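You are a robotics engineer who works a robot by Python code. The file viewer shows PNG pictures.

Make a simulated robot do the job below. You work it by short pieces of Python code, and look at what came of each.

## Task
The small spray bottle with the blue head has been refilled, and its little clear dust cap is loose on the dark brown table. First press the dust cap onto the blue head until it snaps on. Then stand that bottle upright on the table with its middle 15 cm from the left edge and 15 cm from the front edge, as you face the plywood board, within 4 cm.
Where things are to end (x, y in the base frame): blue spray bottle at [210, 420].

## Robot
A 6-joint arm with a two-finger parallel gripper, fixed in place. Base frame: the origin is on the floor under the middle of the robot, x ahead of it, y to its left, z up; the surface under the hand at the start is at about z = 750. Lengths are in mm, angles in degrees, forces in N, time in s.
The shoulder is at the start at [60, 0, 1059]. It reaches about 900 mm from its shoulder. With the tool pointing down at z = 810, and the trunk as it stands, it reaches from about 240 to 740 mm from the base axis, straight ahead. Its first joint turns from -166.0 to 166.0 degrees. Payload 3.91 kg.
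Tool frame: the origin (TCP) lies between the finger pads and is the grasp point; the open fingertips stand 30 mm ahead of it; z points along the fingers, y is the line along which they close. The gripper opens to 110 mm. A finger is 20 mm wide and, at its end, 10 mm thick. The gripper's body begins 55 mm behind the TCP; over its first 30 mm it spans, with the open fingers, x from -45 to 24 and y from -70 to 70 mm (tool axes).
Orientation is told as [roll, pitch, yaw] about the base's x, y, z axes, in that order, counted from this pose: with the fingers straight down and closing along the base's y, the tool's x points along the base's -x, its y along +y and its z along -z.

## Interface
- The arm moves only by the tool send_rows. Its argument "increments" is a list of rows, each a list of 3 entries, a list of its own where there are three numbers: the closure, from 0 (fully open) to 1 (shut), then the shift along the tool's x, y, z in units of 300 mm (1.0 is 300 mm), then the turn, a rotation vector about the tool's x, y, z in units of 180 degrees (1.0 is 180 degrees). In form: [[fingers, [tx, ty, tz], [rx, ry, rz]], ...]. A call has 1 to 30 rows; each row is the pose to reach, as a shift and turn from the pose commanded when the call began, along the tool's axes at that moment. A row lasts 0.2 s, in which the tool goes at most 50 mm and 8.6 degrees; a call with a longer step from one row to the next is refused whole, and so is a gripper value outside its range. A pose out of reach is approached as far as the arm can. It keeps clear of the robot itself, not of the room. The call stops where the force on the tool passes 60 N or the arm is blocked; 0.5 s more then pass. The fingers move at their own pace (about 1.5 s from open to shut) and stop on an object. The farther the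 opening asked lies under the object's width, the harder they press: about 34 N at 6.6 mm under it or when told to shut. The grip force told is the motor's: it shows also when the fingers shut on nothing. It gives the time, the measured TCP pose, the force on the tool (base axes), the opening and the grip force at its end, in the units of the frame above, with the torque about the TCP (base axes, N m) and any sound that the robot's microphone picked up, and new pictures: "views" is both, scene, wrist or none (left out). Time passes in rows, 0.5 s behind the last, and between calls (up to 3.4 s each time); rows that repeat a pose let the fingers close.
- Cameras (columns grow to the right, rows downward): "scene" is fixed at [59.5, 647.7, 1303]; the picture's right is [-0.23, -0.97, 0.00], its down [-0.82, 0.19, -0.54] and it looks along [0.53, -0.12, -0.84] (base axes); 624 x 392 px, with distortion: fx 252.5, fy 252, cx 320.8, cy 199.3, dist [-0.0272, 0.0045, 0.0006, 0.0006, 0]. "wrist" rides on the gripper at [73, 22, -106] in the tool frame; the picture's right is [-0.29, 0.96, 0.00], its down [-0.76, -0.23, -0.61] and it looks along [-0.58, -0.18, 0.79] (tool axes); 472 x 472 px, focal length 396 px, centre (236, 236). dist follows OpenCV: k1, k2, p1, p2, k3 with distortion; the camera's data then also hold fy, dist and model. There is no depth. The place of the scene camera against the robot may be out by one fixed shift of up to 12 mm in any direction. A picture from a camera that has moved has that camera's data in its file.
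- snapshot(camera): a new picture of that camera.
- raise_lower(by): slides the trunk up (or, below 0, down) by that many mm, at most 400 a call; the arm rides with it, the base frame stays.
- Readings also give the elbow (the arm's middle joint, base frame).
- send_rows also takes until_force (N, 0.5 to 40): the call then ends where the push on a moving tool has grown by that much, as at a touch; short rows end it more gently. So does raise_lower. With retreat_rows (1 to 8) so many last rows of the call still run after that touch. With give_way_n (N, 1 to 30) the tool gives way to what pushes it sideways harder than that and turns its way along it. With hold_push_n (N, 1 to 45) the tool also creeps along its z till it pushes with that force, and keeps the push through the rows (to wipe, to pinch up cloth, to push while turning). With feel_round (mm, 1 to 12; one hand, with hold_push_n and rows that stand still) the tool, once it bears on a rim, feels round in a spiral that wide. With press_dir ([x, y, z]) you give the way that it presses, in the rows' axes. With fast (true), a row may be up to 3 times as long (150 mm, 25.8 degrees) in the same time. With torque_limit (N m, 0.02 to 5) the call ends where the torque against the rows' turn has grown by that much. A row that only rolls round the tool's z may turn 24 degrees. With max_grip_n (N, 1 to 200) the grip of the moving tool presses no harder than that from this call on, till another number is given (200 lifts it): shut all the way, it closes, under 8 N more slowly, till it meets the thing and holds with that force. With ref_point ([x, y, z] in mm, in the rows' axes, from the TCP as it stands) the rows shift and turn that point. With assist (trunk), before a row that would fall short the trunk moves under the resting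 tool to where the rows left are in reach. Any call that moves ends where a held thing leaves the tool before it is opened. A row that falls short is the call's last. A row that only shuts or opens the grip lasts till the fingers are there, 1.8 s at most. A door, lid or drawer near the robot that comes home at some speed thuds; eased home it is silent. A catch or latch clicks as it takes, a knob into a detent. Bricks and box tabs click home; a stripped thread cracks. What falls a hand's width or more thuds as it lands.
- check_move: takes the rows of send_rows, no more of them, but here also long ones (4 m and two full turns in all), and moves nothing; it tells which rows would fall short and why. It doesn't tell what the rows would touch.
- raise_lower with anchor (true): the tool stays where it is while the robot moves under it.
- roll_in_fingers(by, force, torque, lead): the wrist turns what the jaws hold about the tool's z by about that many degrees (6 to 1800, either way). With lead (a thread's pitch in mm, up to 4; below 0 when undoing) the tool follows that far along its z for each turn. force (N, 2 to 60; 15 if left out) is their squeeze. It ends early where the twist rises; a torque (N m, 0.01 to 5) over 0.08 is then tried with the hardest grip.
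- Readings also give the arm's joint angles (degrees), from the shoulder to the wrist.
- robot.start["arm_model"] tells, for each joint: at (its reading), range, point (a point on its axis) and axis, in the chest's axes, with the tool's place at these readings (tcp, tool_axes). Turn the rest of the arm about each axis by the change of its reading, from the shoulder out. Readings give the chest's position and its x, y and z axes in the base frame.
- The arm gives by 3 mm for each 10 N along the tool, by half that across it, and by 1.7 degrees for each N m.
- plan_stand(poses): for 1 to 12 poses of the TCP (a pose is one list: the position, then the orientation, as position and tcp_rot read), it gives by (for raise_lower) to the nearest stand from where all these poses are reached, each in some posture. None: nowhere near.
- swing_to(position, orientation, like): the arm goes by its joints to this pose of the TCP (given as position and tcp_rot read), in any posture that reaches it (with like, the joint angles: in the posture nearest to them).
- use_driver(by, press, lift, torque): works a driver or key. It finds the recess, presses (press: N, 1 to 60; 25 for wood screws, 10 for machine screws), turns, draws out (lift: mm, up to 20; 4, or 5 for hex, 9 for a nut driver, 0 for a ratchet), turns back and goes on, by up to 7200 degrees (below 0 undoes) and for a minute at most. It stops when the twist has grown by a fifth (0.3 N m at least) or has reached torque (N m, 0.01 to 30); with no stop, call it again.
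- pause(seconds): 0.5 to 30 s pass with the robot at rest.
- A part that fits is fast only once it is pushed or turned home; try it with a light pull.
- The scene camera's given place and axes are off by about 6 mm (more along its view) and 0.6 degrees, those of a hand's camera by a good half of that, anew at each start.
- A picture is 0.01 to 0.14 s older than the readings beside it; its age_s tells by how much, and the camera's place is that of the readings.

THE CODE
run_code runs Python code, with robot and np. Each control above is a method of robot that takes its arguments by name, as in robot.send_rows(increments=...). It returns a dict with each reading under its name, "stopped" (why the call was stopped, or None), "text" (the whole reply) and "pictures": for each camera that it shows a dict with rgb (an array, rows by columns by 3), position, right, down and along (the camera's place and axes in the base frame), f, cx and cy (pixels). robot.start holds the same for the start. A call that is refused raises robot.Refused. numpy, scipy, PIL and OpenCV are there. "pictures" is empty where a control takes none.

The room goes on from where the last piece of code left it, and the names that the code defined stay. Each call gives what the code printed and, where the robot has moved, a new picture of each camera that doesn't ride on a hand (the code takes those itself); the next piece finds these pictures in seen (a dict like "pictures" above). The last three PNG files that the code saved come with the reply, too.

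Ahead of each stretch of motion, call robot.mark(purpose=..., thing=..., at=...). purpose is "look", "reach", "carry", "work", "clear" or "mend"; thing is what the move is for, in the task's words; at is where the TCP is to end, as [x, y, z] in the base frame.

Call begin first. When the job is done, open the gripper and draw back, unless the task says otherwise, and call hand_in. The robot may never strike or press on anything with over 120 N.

Request:
begin()

```text
The code runs in /workdir/runs/start0.
time: 0.0
position: [389.5, 325.4, 1016.2]
tcp_rot: [0.0, 0.0, -0.1]
ft_force: [0.9, -0.2, -0.2]
ft_torque: [-0.02, -0.02, 0.03]
grip_width: 109.9
grip_force: 0.1
joint angles: [-44.6, 32.0, 0.0, 81.8, 0.0, 66.2, 44.6]
elbow: [179.4, 117.3, 1386.2]
trunk travel left (down, up): [-499.0, 91.0]
chest position: [1.7, 1.2, 1059.8]
chest axes: [[1.0, 0.0, -0.0005], [0.0, 1.0, -0.0012], [0.0005, 0.0012, 1.0]]
at 0 s; pictures: scene
```

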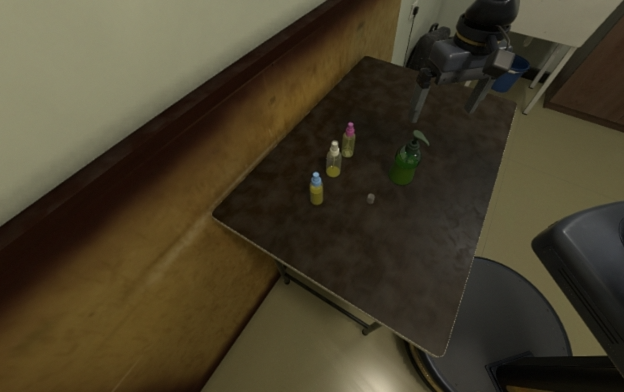

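```python
from PIL import Image
import cv2
print({k:v for k,v in robot.start.items() if k not in('pictures',)})
s=robot.snapshot(camera='scene'); w=robot.snapshot(camera='wrist')
for r in (s,w):
    for k,p in r['pictures'].items():
        print(k,{a:b for a,b in p.items() if a!='rgb'})
S0=s['pictures']['scene']; W0=w['pictures']['wrist']
Image.fromarray(S0['rgb']).resize((1872,1176),Image.BICUBIC).save('s0.png')
Image.fromarray(S0['rgb'][110:230,290:450]).resize((1280,960),Image.BICUBIC).save('s0c.png')
Image.fromarray(W0['rgb']).resize((944,944),Image.BICUBIC).save('w0.png')
```

```text
{'stopped': None, 'text': 'time: 0.0\nposition: [389.5, 325.4, 1016.2]\ntcp_rot: [0.0, 0.0, -0.1]\nft_force: [0.9, -0.2, -0.2]\nft_torque: [-0.02, -0.02, 0.03]\ngrip_width: 109.9\ngrip_force: 0.1\njoint angles: [-44.6, 32.0, 0.0, 81.8, 0.0, 66.2, 44.6]\nelbow: [179.4, 117.3, 1386.2]\ntrunk travel left (down, up): [-499.0, 91.0]\nchest position: [1.7, 1.2, 1059.8]\nchest axes: [[1.0, 0.0, -0.0005], [0.0, 1.0, -0.0012], [0.0005, 0.0012, 1.0]]', 'time': 0.0, 'position': [389.5, 325.4, 1016.2], 'tcp_rot': [0.0, 0.0, -0.1], 'ft_force': [0.9, -0.2, -0.2], 'ft_torque': [-0.02, -0.02, 0.03], 'grip_width': 109.9, 'grip_force': 0.1, 'joint angles': [-44.6, 32.0, 0.0, 81.8, 0.0, 66.2, 44.6], 'elbow': [179.4, 117.3, 1386.2], 'trunk travel left (down, up)': [-499.0, 91.0], 'chest position': [1.7, 1.2, 1059.8], 'chest axes': [[1.0, 0.0, -0.0005], [0.0, 1.0, -0.0012], [0.0005, 0.0012, 1.0]], 'arm_model': {'at': [-44.63, 31.96, 0.0, 81.8, 0.0, 66.23, 44.63], 'range': [[-164.0, 164.0], [-84.0, 118.0], [0.0, 0.0], [2.0, 152.0], [-164.0, 164.0], [-115.0, 115.0], [-172.0, 172.0]], 'point': [[59.6, -1.1, -165.4], [59.5, -1.3, 0.2], [100.6, 39.2, 92.9], [178.4, 115.8, 325.1], [239.8, 176.6, 254.4], [388.7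, 323.6, 162.6], [388.7, 323.7, 92.6]], 'axis': [[0.0005, 0.0012, -1.0], [-0.7025, 0.7116, 0.0005], [0.0, 0.0, 0.0], [-0.7025, 0.7116, 0.0005], [0.6515, 0.6435, -0.4019], [-0.7026, 0.7116, 0.0005], [0.0005, 0.0012, -1.0]], 'slides': [False, False, False, False, False, False, False], 'tcp': [388.8, 323.8, -42.4], 'tool_axes': [[-1.0, 0.0, -0.0005], [0.0, 1.0, 0.0012], [0.0005, 0.0012, -1.0]]}}
scene {'position': array([  59.5,  647.7, 1303. ]), 'right': array([-0.2284, -0.9736,  0.    ]), 'down': array([-0.8164,  0.1915, -0.5448]), 'along': array([ 0.5304, -0.1244, -0.8386]), 'f': 252.5, 'cx': 320.8, 'cy': 199.3, 'fy': 252.0, 'dist': array([-0.0272,  0.0045,  0.0006,  0.0006,  0.    ]), 'model': 'radial', 'age_s': 0.031}
wrist {'position': array([ 318.7,  348.6, 1120.1]), 'right': array([ 2.897e-01,  9.571e-01, -6.000e-04]), 'down': array([ 0.761 , -0.23  ,  0.6067]), 'along': array([ 0.5805, -0.1762, -0.795 ]), 'f': 395.5, 'cx': 236.0, 'cy': 236.0, 'age_s': 0.026}
at 0 s; pictures: s0.png, s0c.png, w0.png
```

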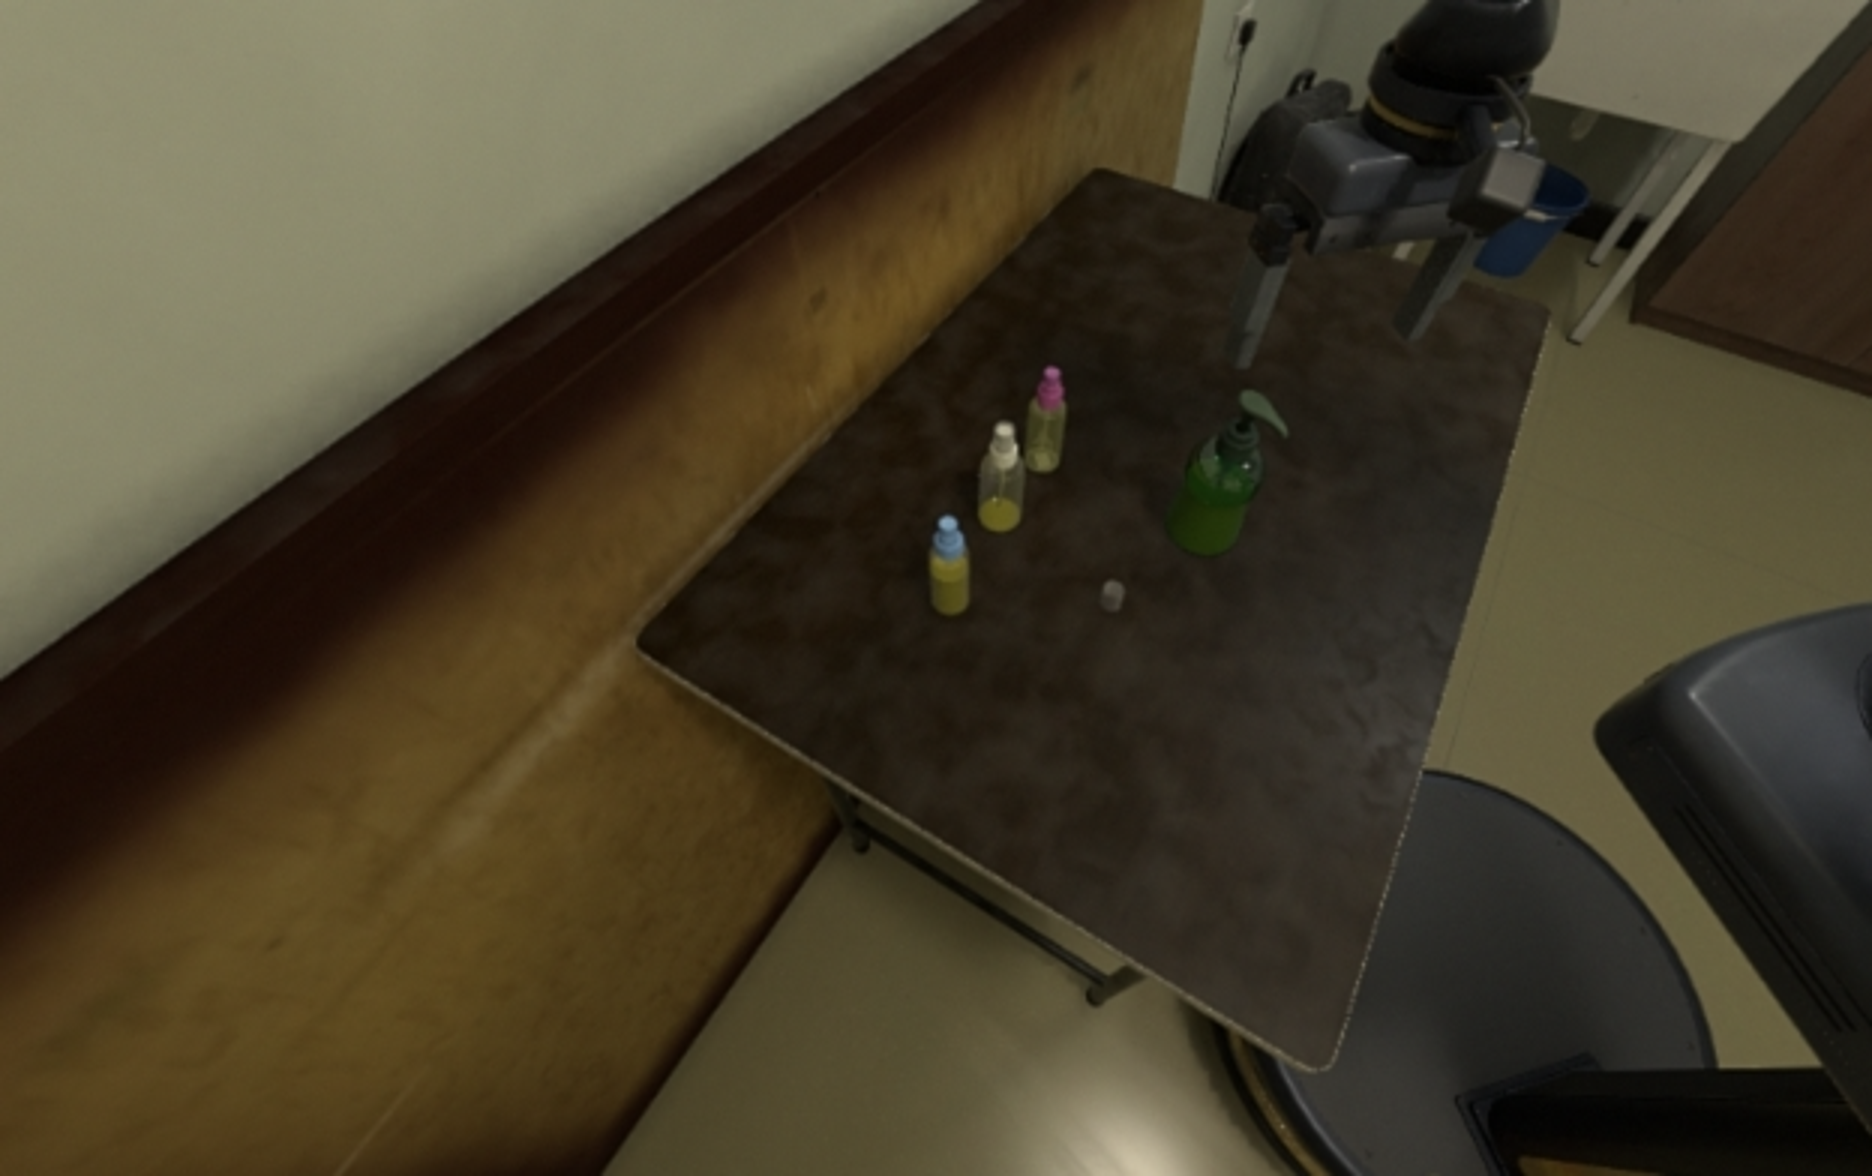

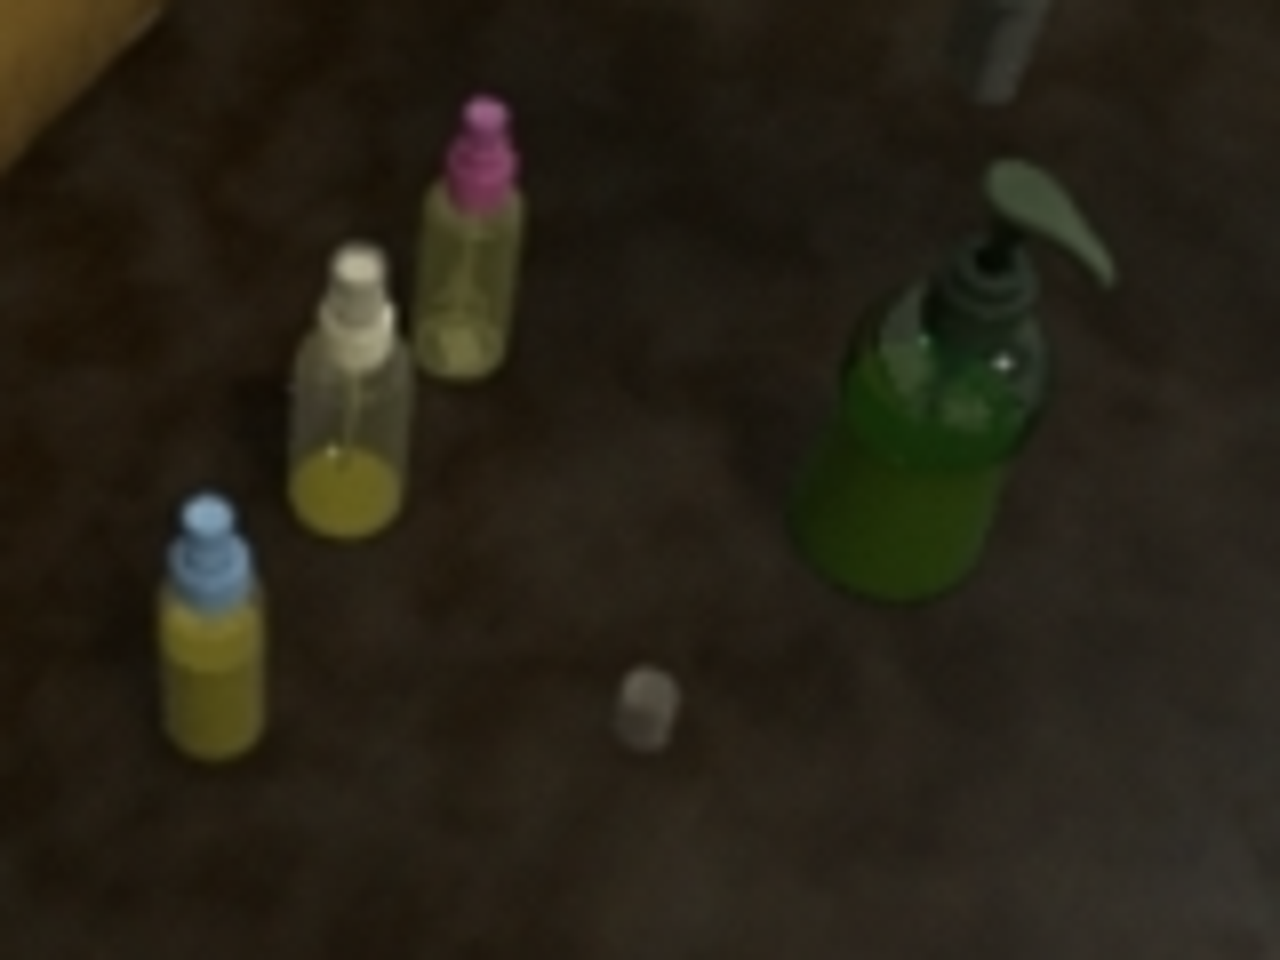

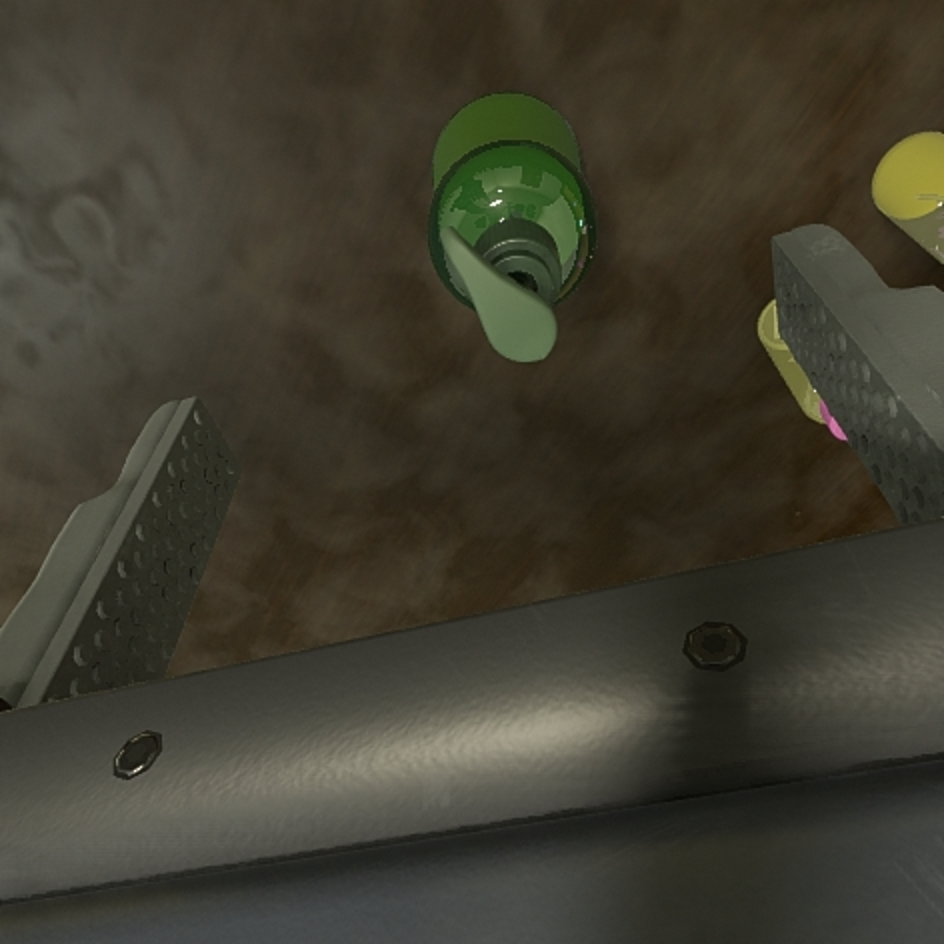

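```python
from scipy.spatial.transform import Rotation as Rot
def Kd(p):
    K=np.array([[p['f'],0,p['cx']],[0,p.get('fy',p['f']),p['cy']],[0,0,1.]])
    return K,np.array(p.get('dist',np.zeros(5)),float)
def camR(p): return np.array([p['right'],p['down'],p['along']],float).T
def ray(p,u,v):
    K,d=Kd(p)
    x=cv2.undistortPoints(np.array([[[u,v]]],float),K,d)[0,0]
    r=camR(p)@np.array([x[0],x[1],1]); return np.array(p['position'],float),r/np.linalg.norm(r)
def onz(p,u,v,z):
    o,r=ray(p,u,v); return o+r*(z-o[2])/r[2]
def proj(p,X):
    K,d=Kd(p); X=np.atleast_2d(X).astype(float)
    Xc=(X-p['position'])@np.linalg.inv(camR(p)).T
    return cv2.projectPoints(Xc,np.zeros(3),np.zeros(3),K,d)[0][:,0]
def tri(rs):
    A=np.zeros((3,3));b=np.zeros(3)
    for o,r in rs:
        M=np.eye(3)-np.outer(r,r);A+=M;b+=M@o
    X=np.linalg.solve(A,b)
    return X,[round(float(np.linalg.norm(np.cross(X-o,r))),2) for o,r in rs]
np.set_printoptions(precision=2,suppress=True)
for n,(u,v) in dict(FL=(1330,1078),BL=(632,645),BR=(1097,165),FR=(1553,308)).items():
    print(n,onz(S0,u/3,v/3,750))
c=lambda u,v:(290+u/8,110+v/8)
for n,(u,v) in dict(cap=(644,727),blue=(214,712),white=(346,492),pink=(460,345),green=(890,520)).items():
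    print(n,onz(S0,*c(u,v),750))
print('green top',tri([ray(S0,*c(1015,185)),ray(W0,525/2,330/2)]))
print('green spout',tri([ray(S0,*c(1110,282)),ray(W0,447/2,228/2)]))
print('white base',tri([ray(S0,*c(346,492)),ray(W0,915/2,178/2)]))
for z in (840,850,860,870): print(z,onz(S0,*c(208,514),z))
for z in (765,770,775): print(z,onz(S0,*c(650,690),z))
print(proj(S0,[[389.5,325.4+60,986.2],[389.5,325.4-60,986.2]])*3)
print(proj(W0,[[389.5+a,325.4+b,986.2] for a in(-10,10) for b in (-55,55)])*2)
```

```text
FL [  9.39 424.48 750.  ]
BL [426.76 847.15 750.  ]
BR [1075.65  214.85  750.  ]
FR [ 650.31 -211.38  750.  ]
cap [374.96 440.83 750.  ]
blue [412.59 575.76 750.  ]
white [492.29 510.2  750.  ]
pink [550.66 451.1  750.  ]
green [436.97 328.3  750.  ]
green top (array([432.52, 333.47, 905.14]), [3.72, 3.72])
green spout (array([396.64, 319.93, 900.14]), [3.0, 3.0])
white base (array([486.74, 510.31, 753.08]), [2.68, 2.68])
840 [423.06 573.96 840.  ]
850 [415.2  575.56 850.  ]
860 [407.35 577.15 860.  ]
870 [399.5  578.74 870.  ]
765 [379.36 439.87 765.  ]
770 [376.38 441.8  770.  ]
775 [373.41 443.73 775.  ]
[[1248.81  364.57]
 [1417.64  337.96]]
[[181.29 385.65]
 [751.65 226.39]
 [228.91 463.68]
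 [760.7  327.17]]
at 0 s; pictures: none, as the robot has not moved
```

```python
R0=np.diag([-1.,1,-1])
def Rof(rpy): return Rot.from_euler('xyz',rpy,degrees=True).as_matrix()@R0
cmd={'p':np.array(robot.start['position'],float),'R':Rof(robot.start['tcp_rot']),'g':0.0}
def gof(w): return 1-w/110.
def mkrows(p,rpy=None,g=None,n=10,via=None,hold=0):
    p0,Rs,g0=cmd['p'],cmd['R'],cmd['g']
    p=np.array(p,float); R1=Rs if rpy is None else Rof(rpy); g1=g0 if g is None else g
    rv=Rot.from_matrix(Rs.T@R1).as_rotvec()
    P=[p0]+[np.array(v,float) for v in (via or [])]+[p]
    rows=[]
    for i in range(1,n+1):
        t=i/n; s=0.5*t+0.5*(3*t*t-2*t**3)
        Q=list(P)
        while len(Q)>1: Q=[(1-s)*a+s*b for a,b in zip(Q[:-1],Q[1:])]
        rows.append([float(g0+(g1-g0)*s),(Rs.T@(Q[0]-p0)/300).tolist(),(rv*s/np.pi).tolist()])
    rows+= [rows[-1]]*hold
    return rows,p,R1,g1
def show(r):
    print(r['text']); print('stopped:',r['stopped'])
def move(p,rpy=None,g=None,n=10,via=None,hold=0,**kw):
    rows,p,R1,g1=mkrows(p,rpy,g,n,via,hold)
    r=robot.send_rows(increments=rows,**kw)
    cmd.update(p=p,R=R1,g=g1)
    if r['stopped']: cmd['p']=np.array(r['position'],float)
    show(r); return r
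def snap(cam,n=1):
    rs=[robot.snapshot(camera=cam) for _ in range(n)]
    p=dict(rs[0]['pictures'][cam]); p['avg']=np.mean([r['pictures'][cam]['rgb'].astype(float) for r in rs],0)
    return p
def crop(p,name,u0,v0,u1,v1,k,gain=1.0):
    a=np.clip(p.get('avg',p['rgb'])*gain,0,255).astype(np.uint8)[v0:v1,u0:u1]
    Image.fromarray(a).resize(((u1-u0)*k,(v1-v0)*k),Image.BICUBIC).save(name)
rows,*_=mkrows([372,441,870],[0,0,-45],gof(50),12,via=[[372,441,1000]])
print(robot.check_move(increments=rows)['text'])
print(robot.plan_stand(poses=[[372,441,785,0,0,-45],[410,576,910,0,0,-45],[410,576,810,0,0,-45],[210,420,810,0,0,-45]]))
```

```text
every row is in reach
{'stopped': None, 'text': 'by: None', 'by': None, 'pictures': {}}
at 0 s; pictures: scene
```

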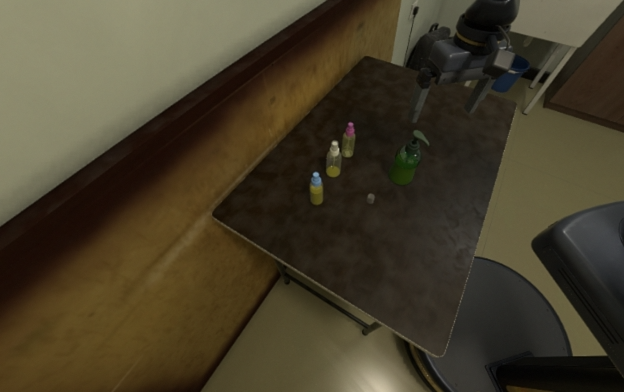

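```python
for P in [[372,441,785],[410,576,910],[410,576,870],[410,576,810],[405,572,870],[210,420,810]]:
    for yaw in (-45,0,45):
        rows,*_=mkrows(P,[0,0,yaw],0,1)
        print(P,yaw,robot.plan_stand(poses=[P+[0,0,yaw]])['text'],'|',robot.check_move(increments=rows)['text'])
```

```text
[372, 441, 785] -45 by: 0.0 | every row is in reach
[372, 441, 785] 0 by: 0.0 | every row is in reach
[372, 441, 785] 45 by: 0.0 | every row is in reach
[410, 576, 910] -45 by: None | every row is in reach
[410, 576, 910] 0 by: None | every row is in reach
[410, 576, 910] 45 by: None | every row is in reach
[410, 576, 870] -45 by: None | every row is in reach
[410, 576, 870] 0 by: None | every row is in reach
[410, 576, 870] 45 by: None | every row is in reach
[410, 576, 810] -45 by: None | every row is in reach
[410, 576, 810] 0 by: None | every row is in reach
[410, 576, 810] 45 by: None | every row is in reach
[405, 572, 870] -45 by: None | every row is in reach
[405, 572, 870] 0 by: None | every row is in reach
[405, 572, 870] 45 by: None | every row is in reach
[210, 420, 810] -45 by: 0.0 | every row is in reach
[210, 420, 810] 0 by: 0.0 | every row is in reach
[210, 420, 810] 45 by: 0.0 | every row is in reach
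at 0 s; pictures: scene
```

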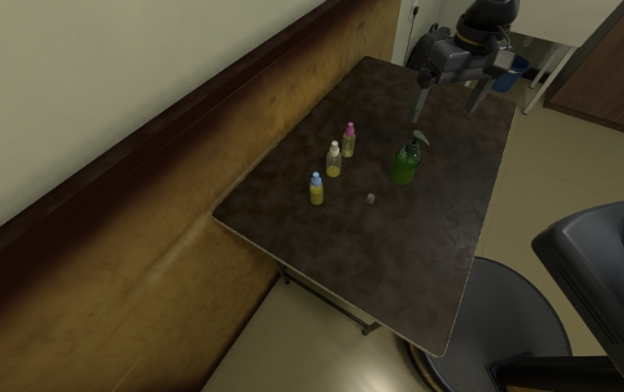

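```python
S0=snap('scene',12); W0=snap('wrist',4)
robot.mark(purpose='reach',thing='clear dust cap',at=[372,441,788])
r=move([372,441,870],[0,0,-45],gof(50),12,via=[[372,441,1000]])
r1=r
W1=snap('wrist',6); S1=snap('scene',8)
crop(W1,'w1.png',0,0,472,472,2)
crop(S1,'s1.png',280,60,460,230,6,1.5)
print({a:b for a,b in W1.items() if a not in('rgb','avg')})
```

```text
time: 3.5
position: [371.1, 439.7, 871.6]
tcp_rot: [-0.3, 0.0, -45.1]
ft_force: [-0.2, 0.4, 0.3]
ft_torque: [-0.01, -0.01, 0.02]
grip_width: 50.5
grip_force: 0.1
joint angles: [-54.7, 54.8, 0.0, 70.2, 0.2, 55.3, 99.7]
elbow: [222.3, 229.0, 1295.9]
joints allow a turn about the tool's z of: [70.0, -270.0]
trunk travel left (down, up): [-499.0, 91.0]
chest position: [1.7, 1.5, 1059.8]
chest axes: [[1.0, 0.0, -0.0005], [0.0, 1.0, -0.0015], [0.0005, 0.0015, 1.0]]
stopped: None
{'position': array([337.6, 508. , 975.5]), 'right': array([ 0.88,  0.47, -0.01]), 'down': array([ 0.38, -0.7 ,  0.61]), 'along': array([ 0.28, -0.54, -0.79]), 'f': 395.5, 'cx': 236.0, 'cy': 236.0, 'age_s': 0.023}
at 4 s; pictures: scene, w1.png, s1.png
```

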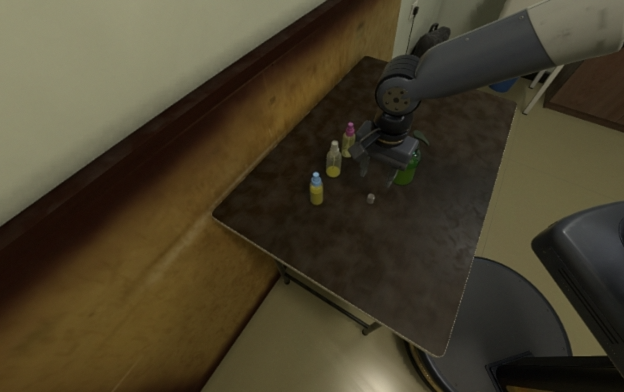

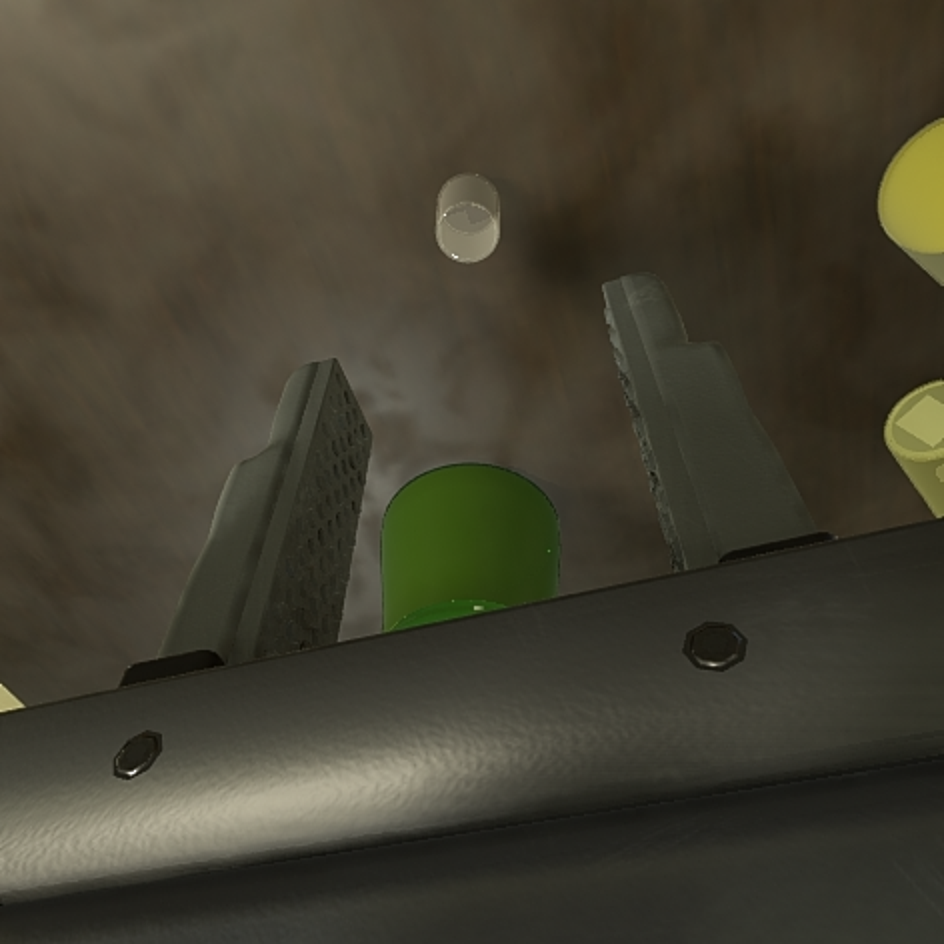

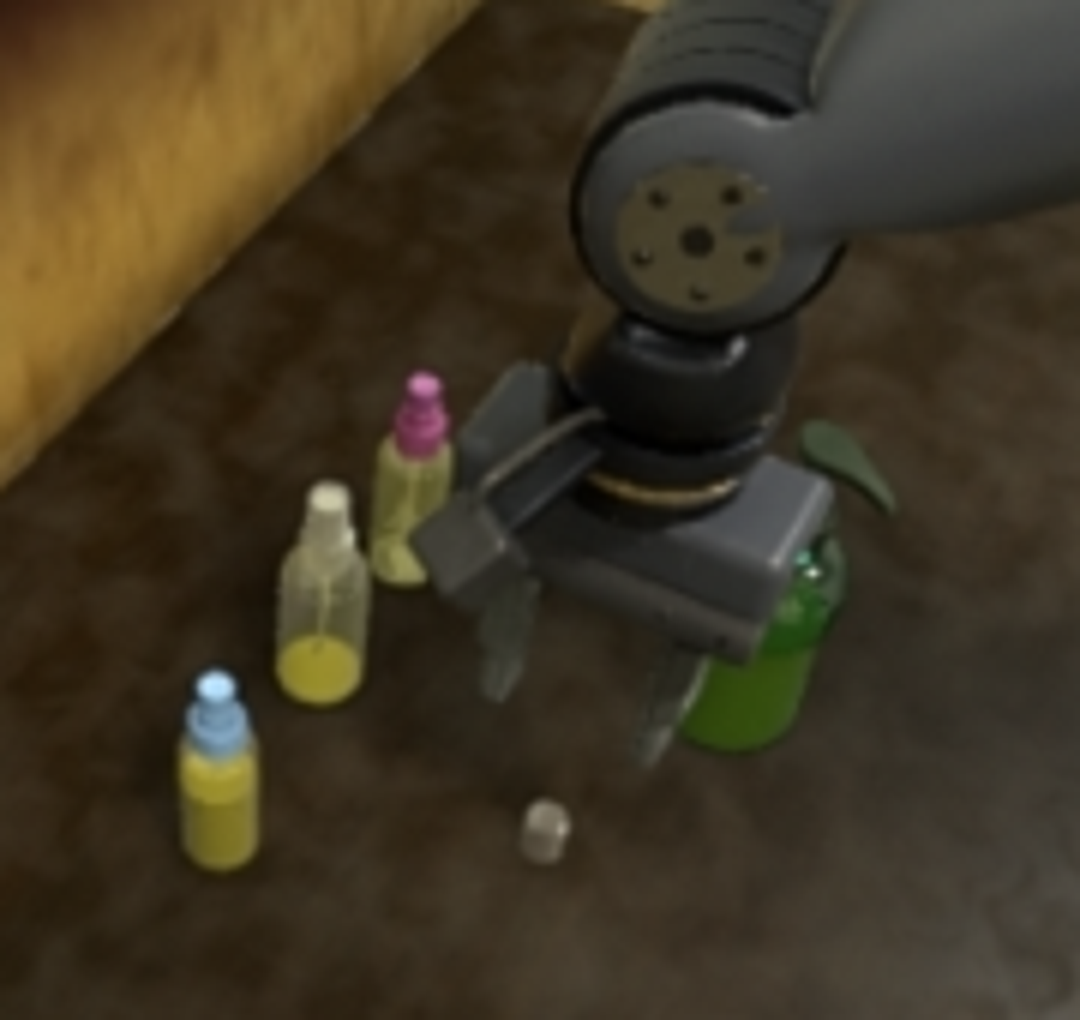

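```python
crop(W1,'a.png',204,76,264,142,14,1.4)
crop(W1,'b.png',110,120,380,340,5,1.6)
crop(W0,'c.png',0,100,472,360,3,1.6)
```

```text
at 4 s; pictures: a.png, b.png, c.png
```

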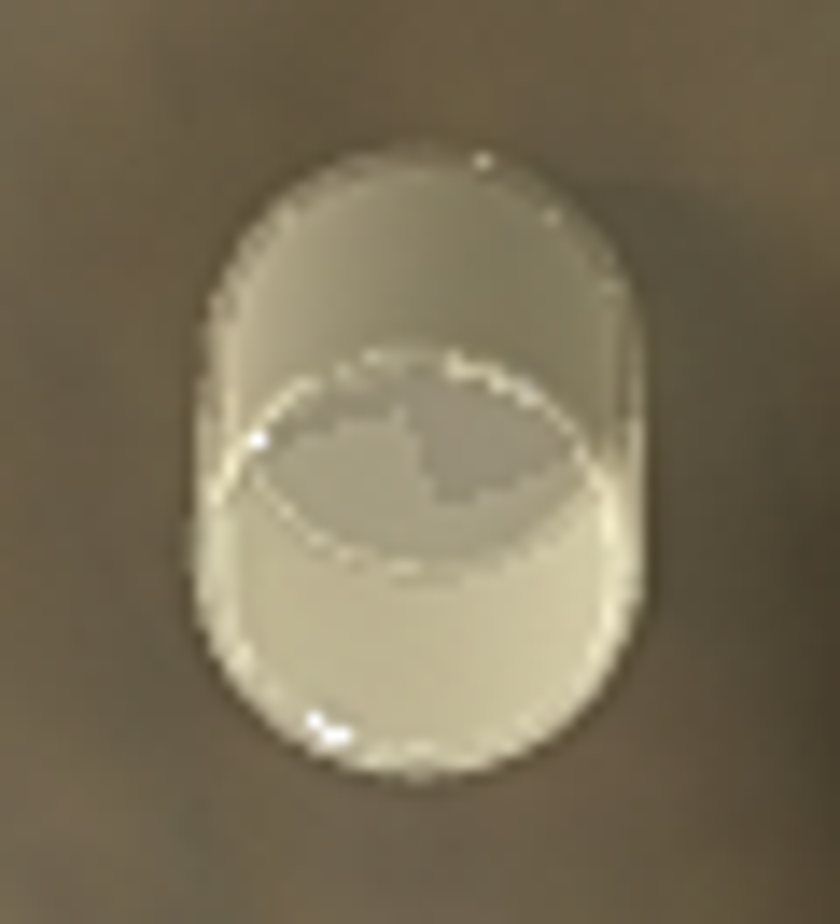

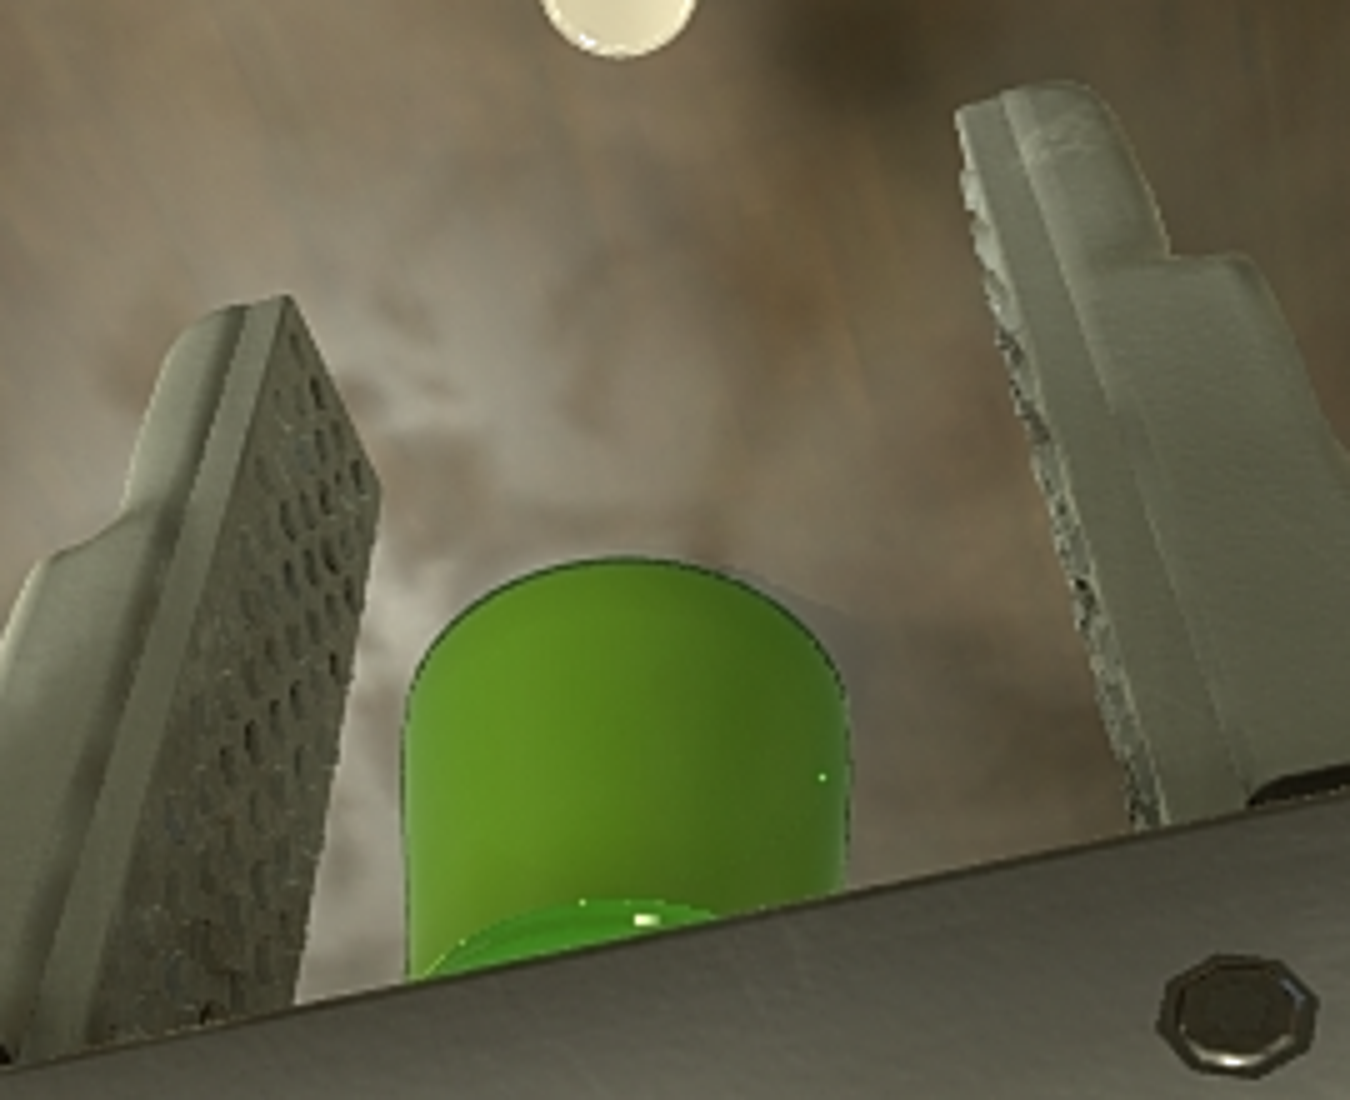

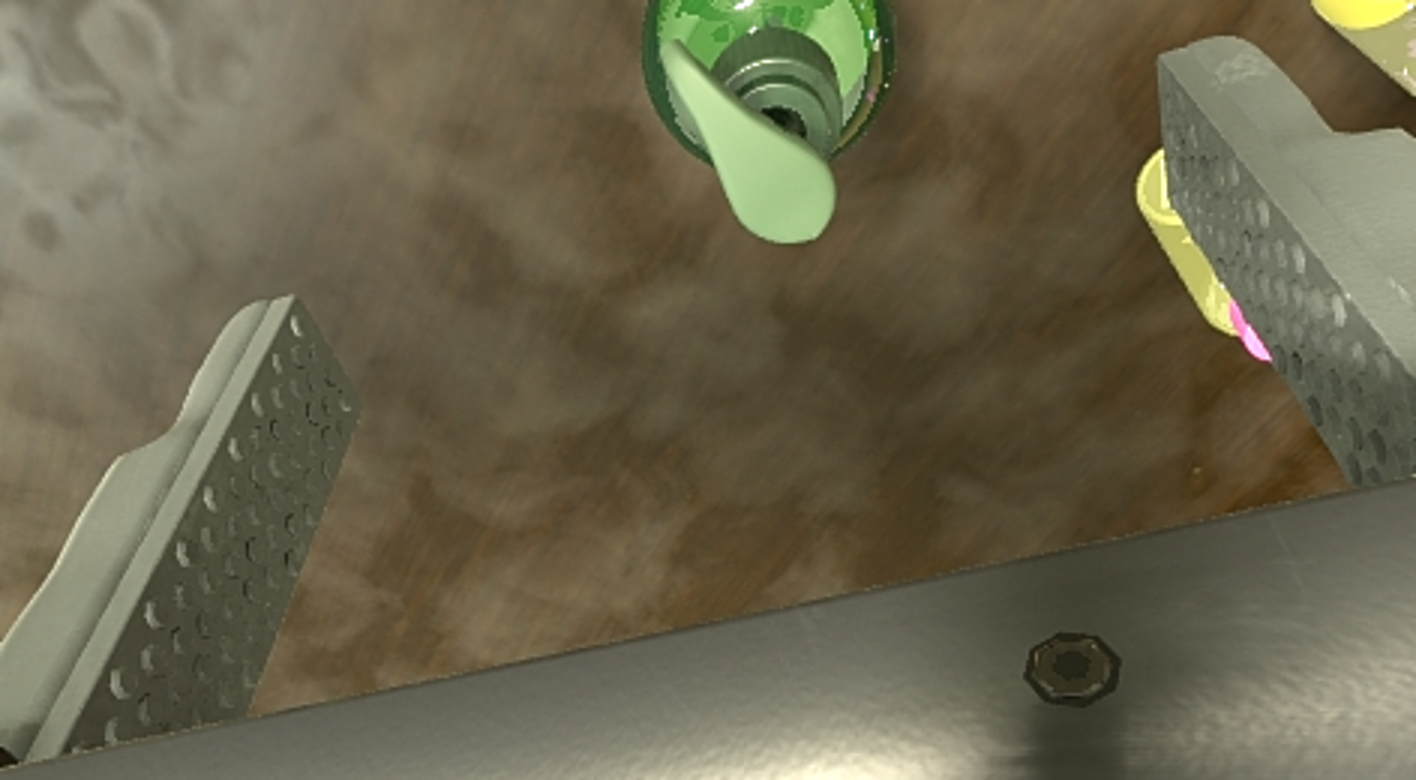

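```python
from scipy.optimize import least_squares
def pose(r): return np.array(r['position'],float),Rof(r['tcp_rot'])
W0['pose']=pose(robot.start); W1['pose']=pose(r1)
for W in (W0,W1):
    p,R=W['pose']; print(R.T@(W['position']-p)); print(np.round(R.T@camR(W),4).tolist())
p,R=W0['pose']; c0=R.T@(W0['position']-p); Rc0=Rot.from_matrix(R.T@camR(W0)).as_matrix()
def toolcam(x):
    Rc=Rot.from_rotvec(np.radians(x[3:6])).as_matrix()@Rc0
    return dict(position=c0+x[:3],right=Rc[:,0],down=Rc[:,1],along=Rc[:,2],f=395.5,cx=236.,cy=236.)
fing=[([10,-54.95,30],(97.7,198.3)),([-10,-54.95,30],(120.3,235)),([10,54.95,30],(386,118.7)),([-10,54.95,30],(390,166.7)),
([10,-25.25,30],(167.6,178.8)),([-10,-25.25,30],(186.2,217)),([10,25.25,30],(301,142))]
def res(x):
    T=toolcam(x)
    return np.r_[(proj(T,[f[0] for f in fing])-[f[1] for f in fing]).ravel()/0.6,x[:3]/3,x[3:6]/0.3]
o=least_squares(res,np.zeros(6),diff_step=None,x_scale=1); print(o.x,o.fun)
xc=o.x
def wcam(W,x=None):
    T=toolcam(xc if x is None else x)
    R=Rot.from_matrix(camR(W)).as_matrix()@Rc0.T; p=W['position']-R@c0
    d=dict(W); d.update(position=p+R@T['position'],right=R@T['right'],down=R@T['down'],along=R@T['along']); return d
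top=(204+418/14,76+562/14); bot=(204+424/14,76+362/14)
for z in (748,750,752): print('bot',onz(wcam(W1),*bot,z))
for z in (770,773,776): print('top',onz(wcam(W1),*top,z))
X=onz(wcam(W1),*top,773); print('dia',450/14/395.5*((X-wcam(W1)['position'])@wcam(W1)['along']))
```

```text
[  70.84   23.08 -103.9 ]
[[-0.288, -0.7614, -0.5808], [0.9576, -0.2287, -0.1752], [0.0006, -0.6067, 0.795]]
[  72.03   23.94 -104.03]
[[-0.2891, -0.7603, -0.5817], [0.9572, -0.2292, -0.1761], [0.0006, -0.6078, 0.7941]]
[ 2.39 -2.6   2.58  0.04 -0.37  0.01] [-0.67 -2.21  0.89  1.4   0.04 -1.53 -0.69  2.33  0.56 -2.    1.48  3.57
 -1.43 -1.11  0.8  -0.87  0.86  0.14 -1.24  0.04]
bot [369.09 438.02 748.  ]
bot [368.78 438.64 750.  ]
bot [368.47 439.26 752.  ]
top [368.99 438.08 770.  ]
top [368.48 439.12 773.  ]
top [367.96 440.15 776.  ]
dia 16.6596512514522
at 4 s; pictures: none, as the robot has not moved
```

```python
def ortho(p,z,x0,x1,y0,y1,res=0.5):
    xs=np.arange(x0,x1,res);ys=np.arange(y0,y1,res)
    X,Y=np.meshgrid(xs,ys); P=np.c_[X.ravel(),Y.ravel(),np.full(X.size,z)]
    uv=proj(p,P).reshape(len(ys),len(xs),2).astype(np.float32)-0.5
    return cv2.remap(p['avg'].astype(np.float32),uv[...,0],uv[...,1],cv2.INTER_CUBIC)
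A=ortho(wcam(W0),750,340,600,200,560);B=ortho(wcam(W1),750,340,600,200,560);C=ortho(S0,750,340,600,200,560)
Image.fromarray(np.clip(np.hstack([A*2,B*2,C*3]),0,255).astype(np.uint8)).save('a.png')
def feat(I):
    I=cv2.GaussianBlur(I,(0,0),1.5)
    g=np.log(I.mean(2)+5); return (g-cv2.GaussianBlur(g,(0,0),10)).astype(np.float32)
a,b=feat(A),feat(B)
for (x,y) in [(400,400),(400,450),(390,480),(430,490),(430,420),(385,370),(385,260),(440,470),(420,520)]:
    i,j=int((y-200)*2),int((x-340)*2)
    t=a[i-30:i+30,j-30:j+30]; m=cv2.matchTemplate(b[i-44:i+44,j-44:j+44],t,cv2.TM_CCOEFF_NORMED)
    k=np.unravel_index(m.argmax(),m.shape); print(x,y,(k[1]-14)/2,(k[0]-14)/2,round(m.max(),2))
```

```text
400 400 3.5 6.0 0.32
400 450 7.0 7.0 0.3
390 480 4.0 -2.5 0.38
430 490 1.0 0.0 0.67
430 420 5.5 -5.0 0.27
385 370 3.0 -0.5 0.29
385 260 -1.5 0.5 0.24
440 470 0.0 0.5 0.93
420 520 -5.0 7.0 0.41
at 4 s; pictures: a.png
```

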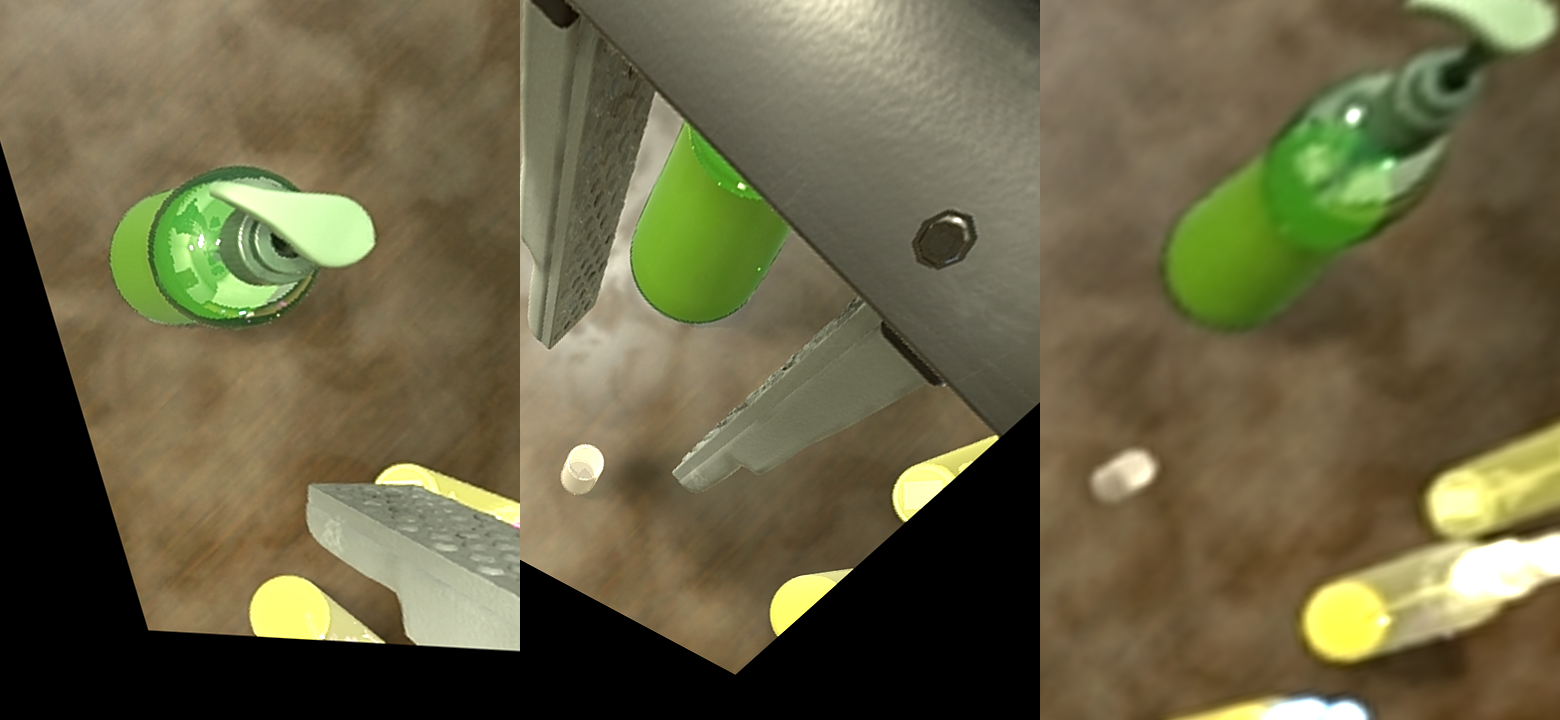

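```python
robot.mark(purpose='reach',thing='clear dust cap',at=[369,439,788])
r2=move([369.2,439.4,787.5],[0,0,-45],gof(32),7,max_grip_n=28)
W2=snap('wrist',6); W2['pose']=pose(r2)
crop(W2,'w2.png',0,0,472,472,2)
crop(W2,'a.png',170,120,310,250,8,1.4)
p,R=W2['pose']; print(R.T@(W2['position']-p))
```

```text
time: 5.3
position: [369.3, 440.0, 787.9]
tcp_rot: [-0.3, -0.2, -45.0]
ft_force: [-0.4, 0.3, 0.0]
ft_torque: [-0.01, 0.02, 0.01]
grip_width: 33.4
grip_force: 0.1
joint angles: [-54.9, 63.9, 0.0, 69.5, -0.2, 46.7, 100.1]
elbow: [240.0, 257.0, 1248.3]
joints allow a turn about the tool's z of: [70.0, -270.0]
trunk travel left (down, up): [-499.0, 91.0]
chest position: [1.8, 1.7, 1059.8]
chest axes: [[1.0, 0.0, -0.0006], [0.0, 1.0, -0.0017], [0.0006, 0.0017, 1.0]]
stopped: None
[  72.61   22.93 -105.08]
at 5 s; pictures: scene, w2.png, a.png
```

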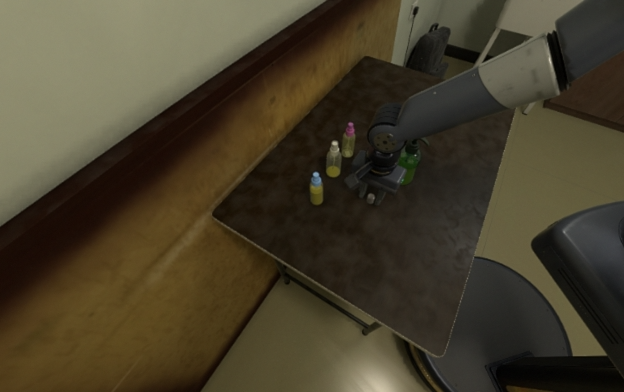

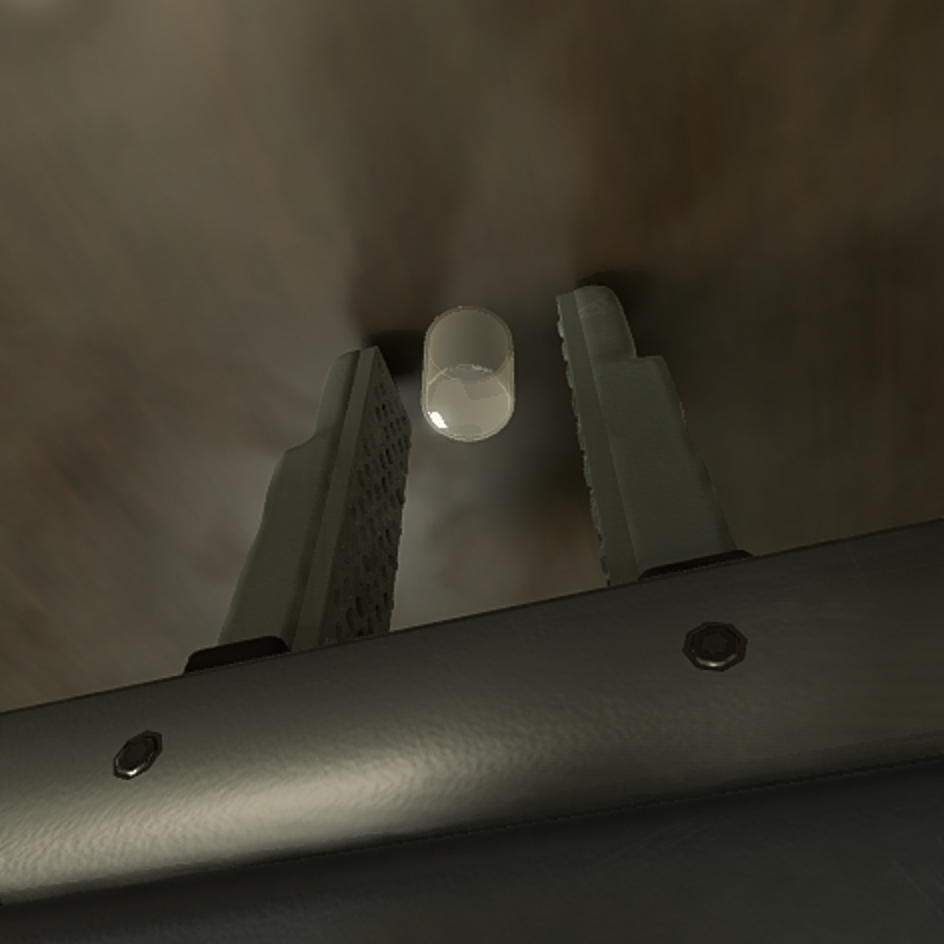

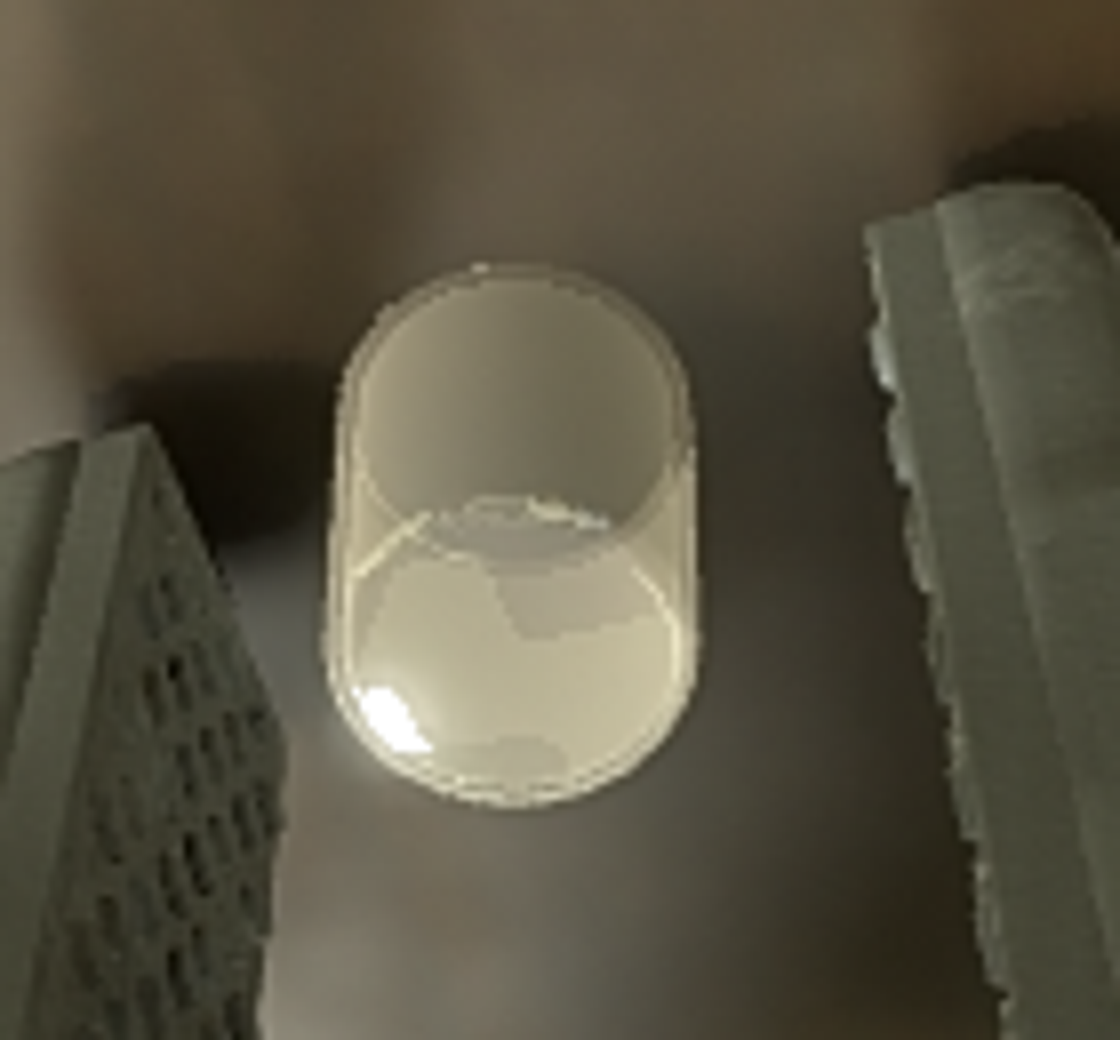

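```python
q=robot.snapshot(camera='wrist'); print(q['text'],q.keys())
def tpose(W):
    R=Rot.from_matrix(camR(W)).as_matrix()@Rc0.T; return W['position']-R@c0,R
for W in (W0,W1,W2):
    p,R=tpose(W); print(p,Rot.from_matrix(R@R0).as_euler('xyz',degrees=True),W['pose'][0])
bot2=(170+515/8,120+425/8); top2=(170+514/8,120+650/8)
print(tri([ray(wcam(W1),*bot),ray(wcam(W2),*bot2)]),tri([ray(wcam(W1),*top),ray(wcam(W2),*top2)]))
p,R=tpose(W2)
for z in (748,750,752): X=onz(wcam(W2),*bot2,z); print(X,R.T@(X-p), 358/8/395.5*((X-wcam(W2)['position'])@wcam(W2)['along']))
for z in (770,772,774): X=onz(wcam(W2),*top2,z); print(X,R.T@(X-p))
```

```text
taken dict_keys(['stopped', 'text', 'taken', 'pictures'])
[ 389.5  325.4 1016.2] [ 0.   0.  -0.1] [ 389.5  325.4 1016.2]
[370.87 440.98 871.83] [ -0.32  -0.08 -45.16] [371.1 439.7 871.6]
[367.86 441.09 789.09] [ -0.24  -0.23 -45.17] [369.3 440.  787.9]
(array([369.21, 435.75, 742.12]), [0.91, 0.91]) (array([369.46, 435.27, 763.01]), [0.84, 0.84])
[366.92 438.2  748.  ] [-1.21 -2.53 41.1 ] 18.14041636540636
[366.41 439.19 750.  ] [-0.16 -2.21 39.1 ] 17.884949362632003
[365.9  440.17 752.  ] [ 0.89 -1.88 37.09] 17.629482359857644
[366.64 438.89 770.  ] [-0.61 -2.34 19.1 ]
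[366.04 440.05 772.  ] [ 0.62 -1.96 17.09]
[365.44 441.2  774.  ] [ 1.85 -1.58 15.08]
at 5 s; pictures: none, as the robot has not moved
```

```python
robot.mark(purpose='reach',thing='clear dust cap',at=[367.8,438,787])
rows,p,R1,g1=mkrows([367.8,438.0,787.0],[0,0,-45],gof(26),2)
rows+=[[1.0]+rows[-1][1:]]*4
r3=robot.send_rows(increments=rows,max_grip_n=25); cmd.update(p=p,R=R1,g=1.0); show(r3)
W3=snap('wrist',6); W3['pose']=pose(r3)
crop(W3,'a.png',170,120,310,250,8,1.4)
print(tpose(W3)[0])
```

```text
time: 7.2
position: [367.5, 437.0, 787.2]
tcp_rot: [-0.3, -0.1, -45.0]
ft_force: [-0.4, -0.3, -0.2]
mean force: [0.14, 0.24, 0.46]
ft_torque: [0.04, 0.0, -0.02]
grip_width: 16.4
grip_force: 20.0
joint angles: [-54.9, 63.6, 0.0, 70.3, -0.1, 46.2, 100.0]
elbow: [240.0, 255.9, 1249.3]
joints allow a turn about the tool's z of: [70.0, -270.0]
trunk travel left (down, up): [-499.0, 91.0]
chest position: [1.8, 1.6, 1059.8]
chest axes: [[1.0, 0.0, -0.0006], [0.0, 1.0, -0.0016], [0.0006, 0.0016, 1.0]]
stopped: None
[367.76 438.67 789.33]
at 7 s; pictures: scene, a.png
```

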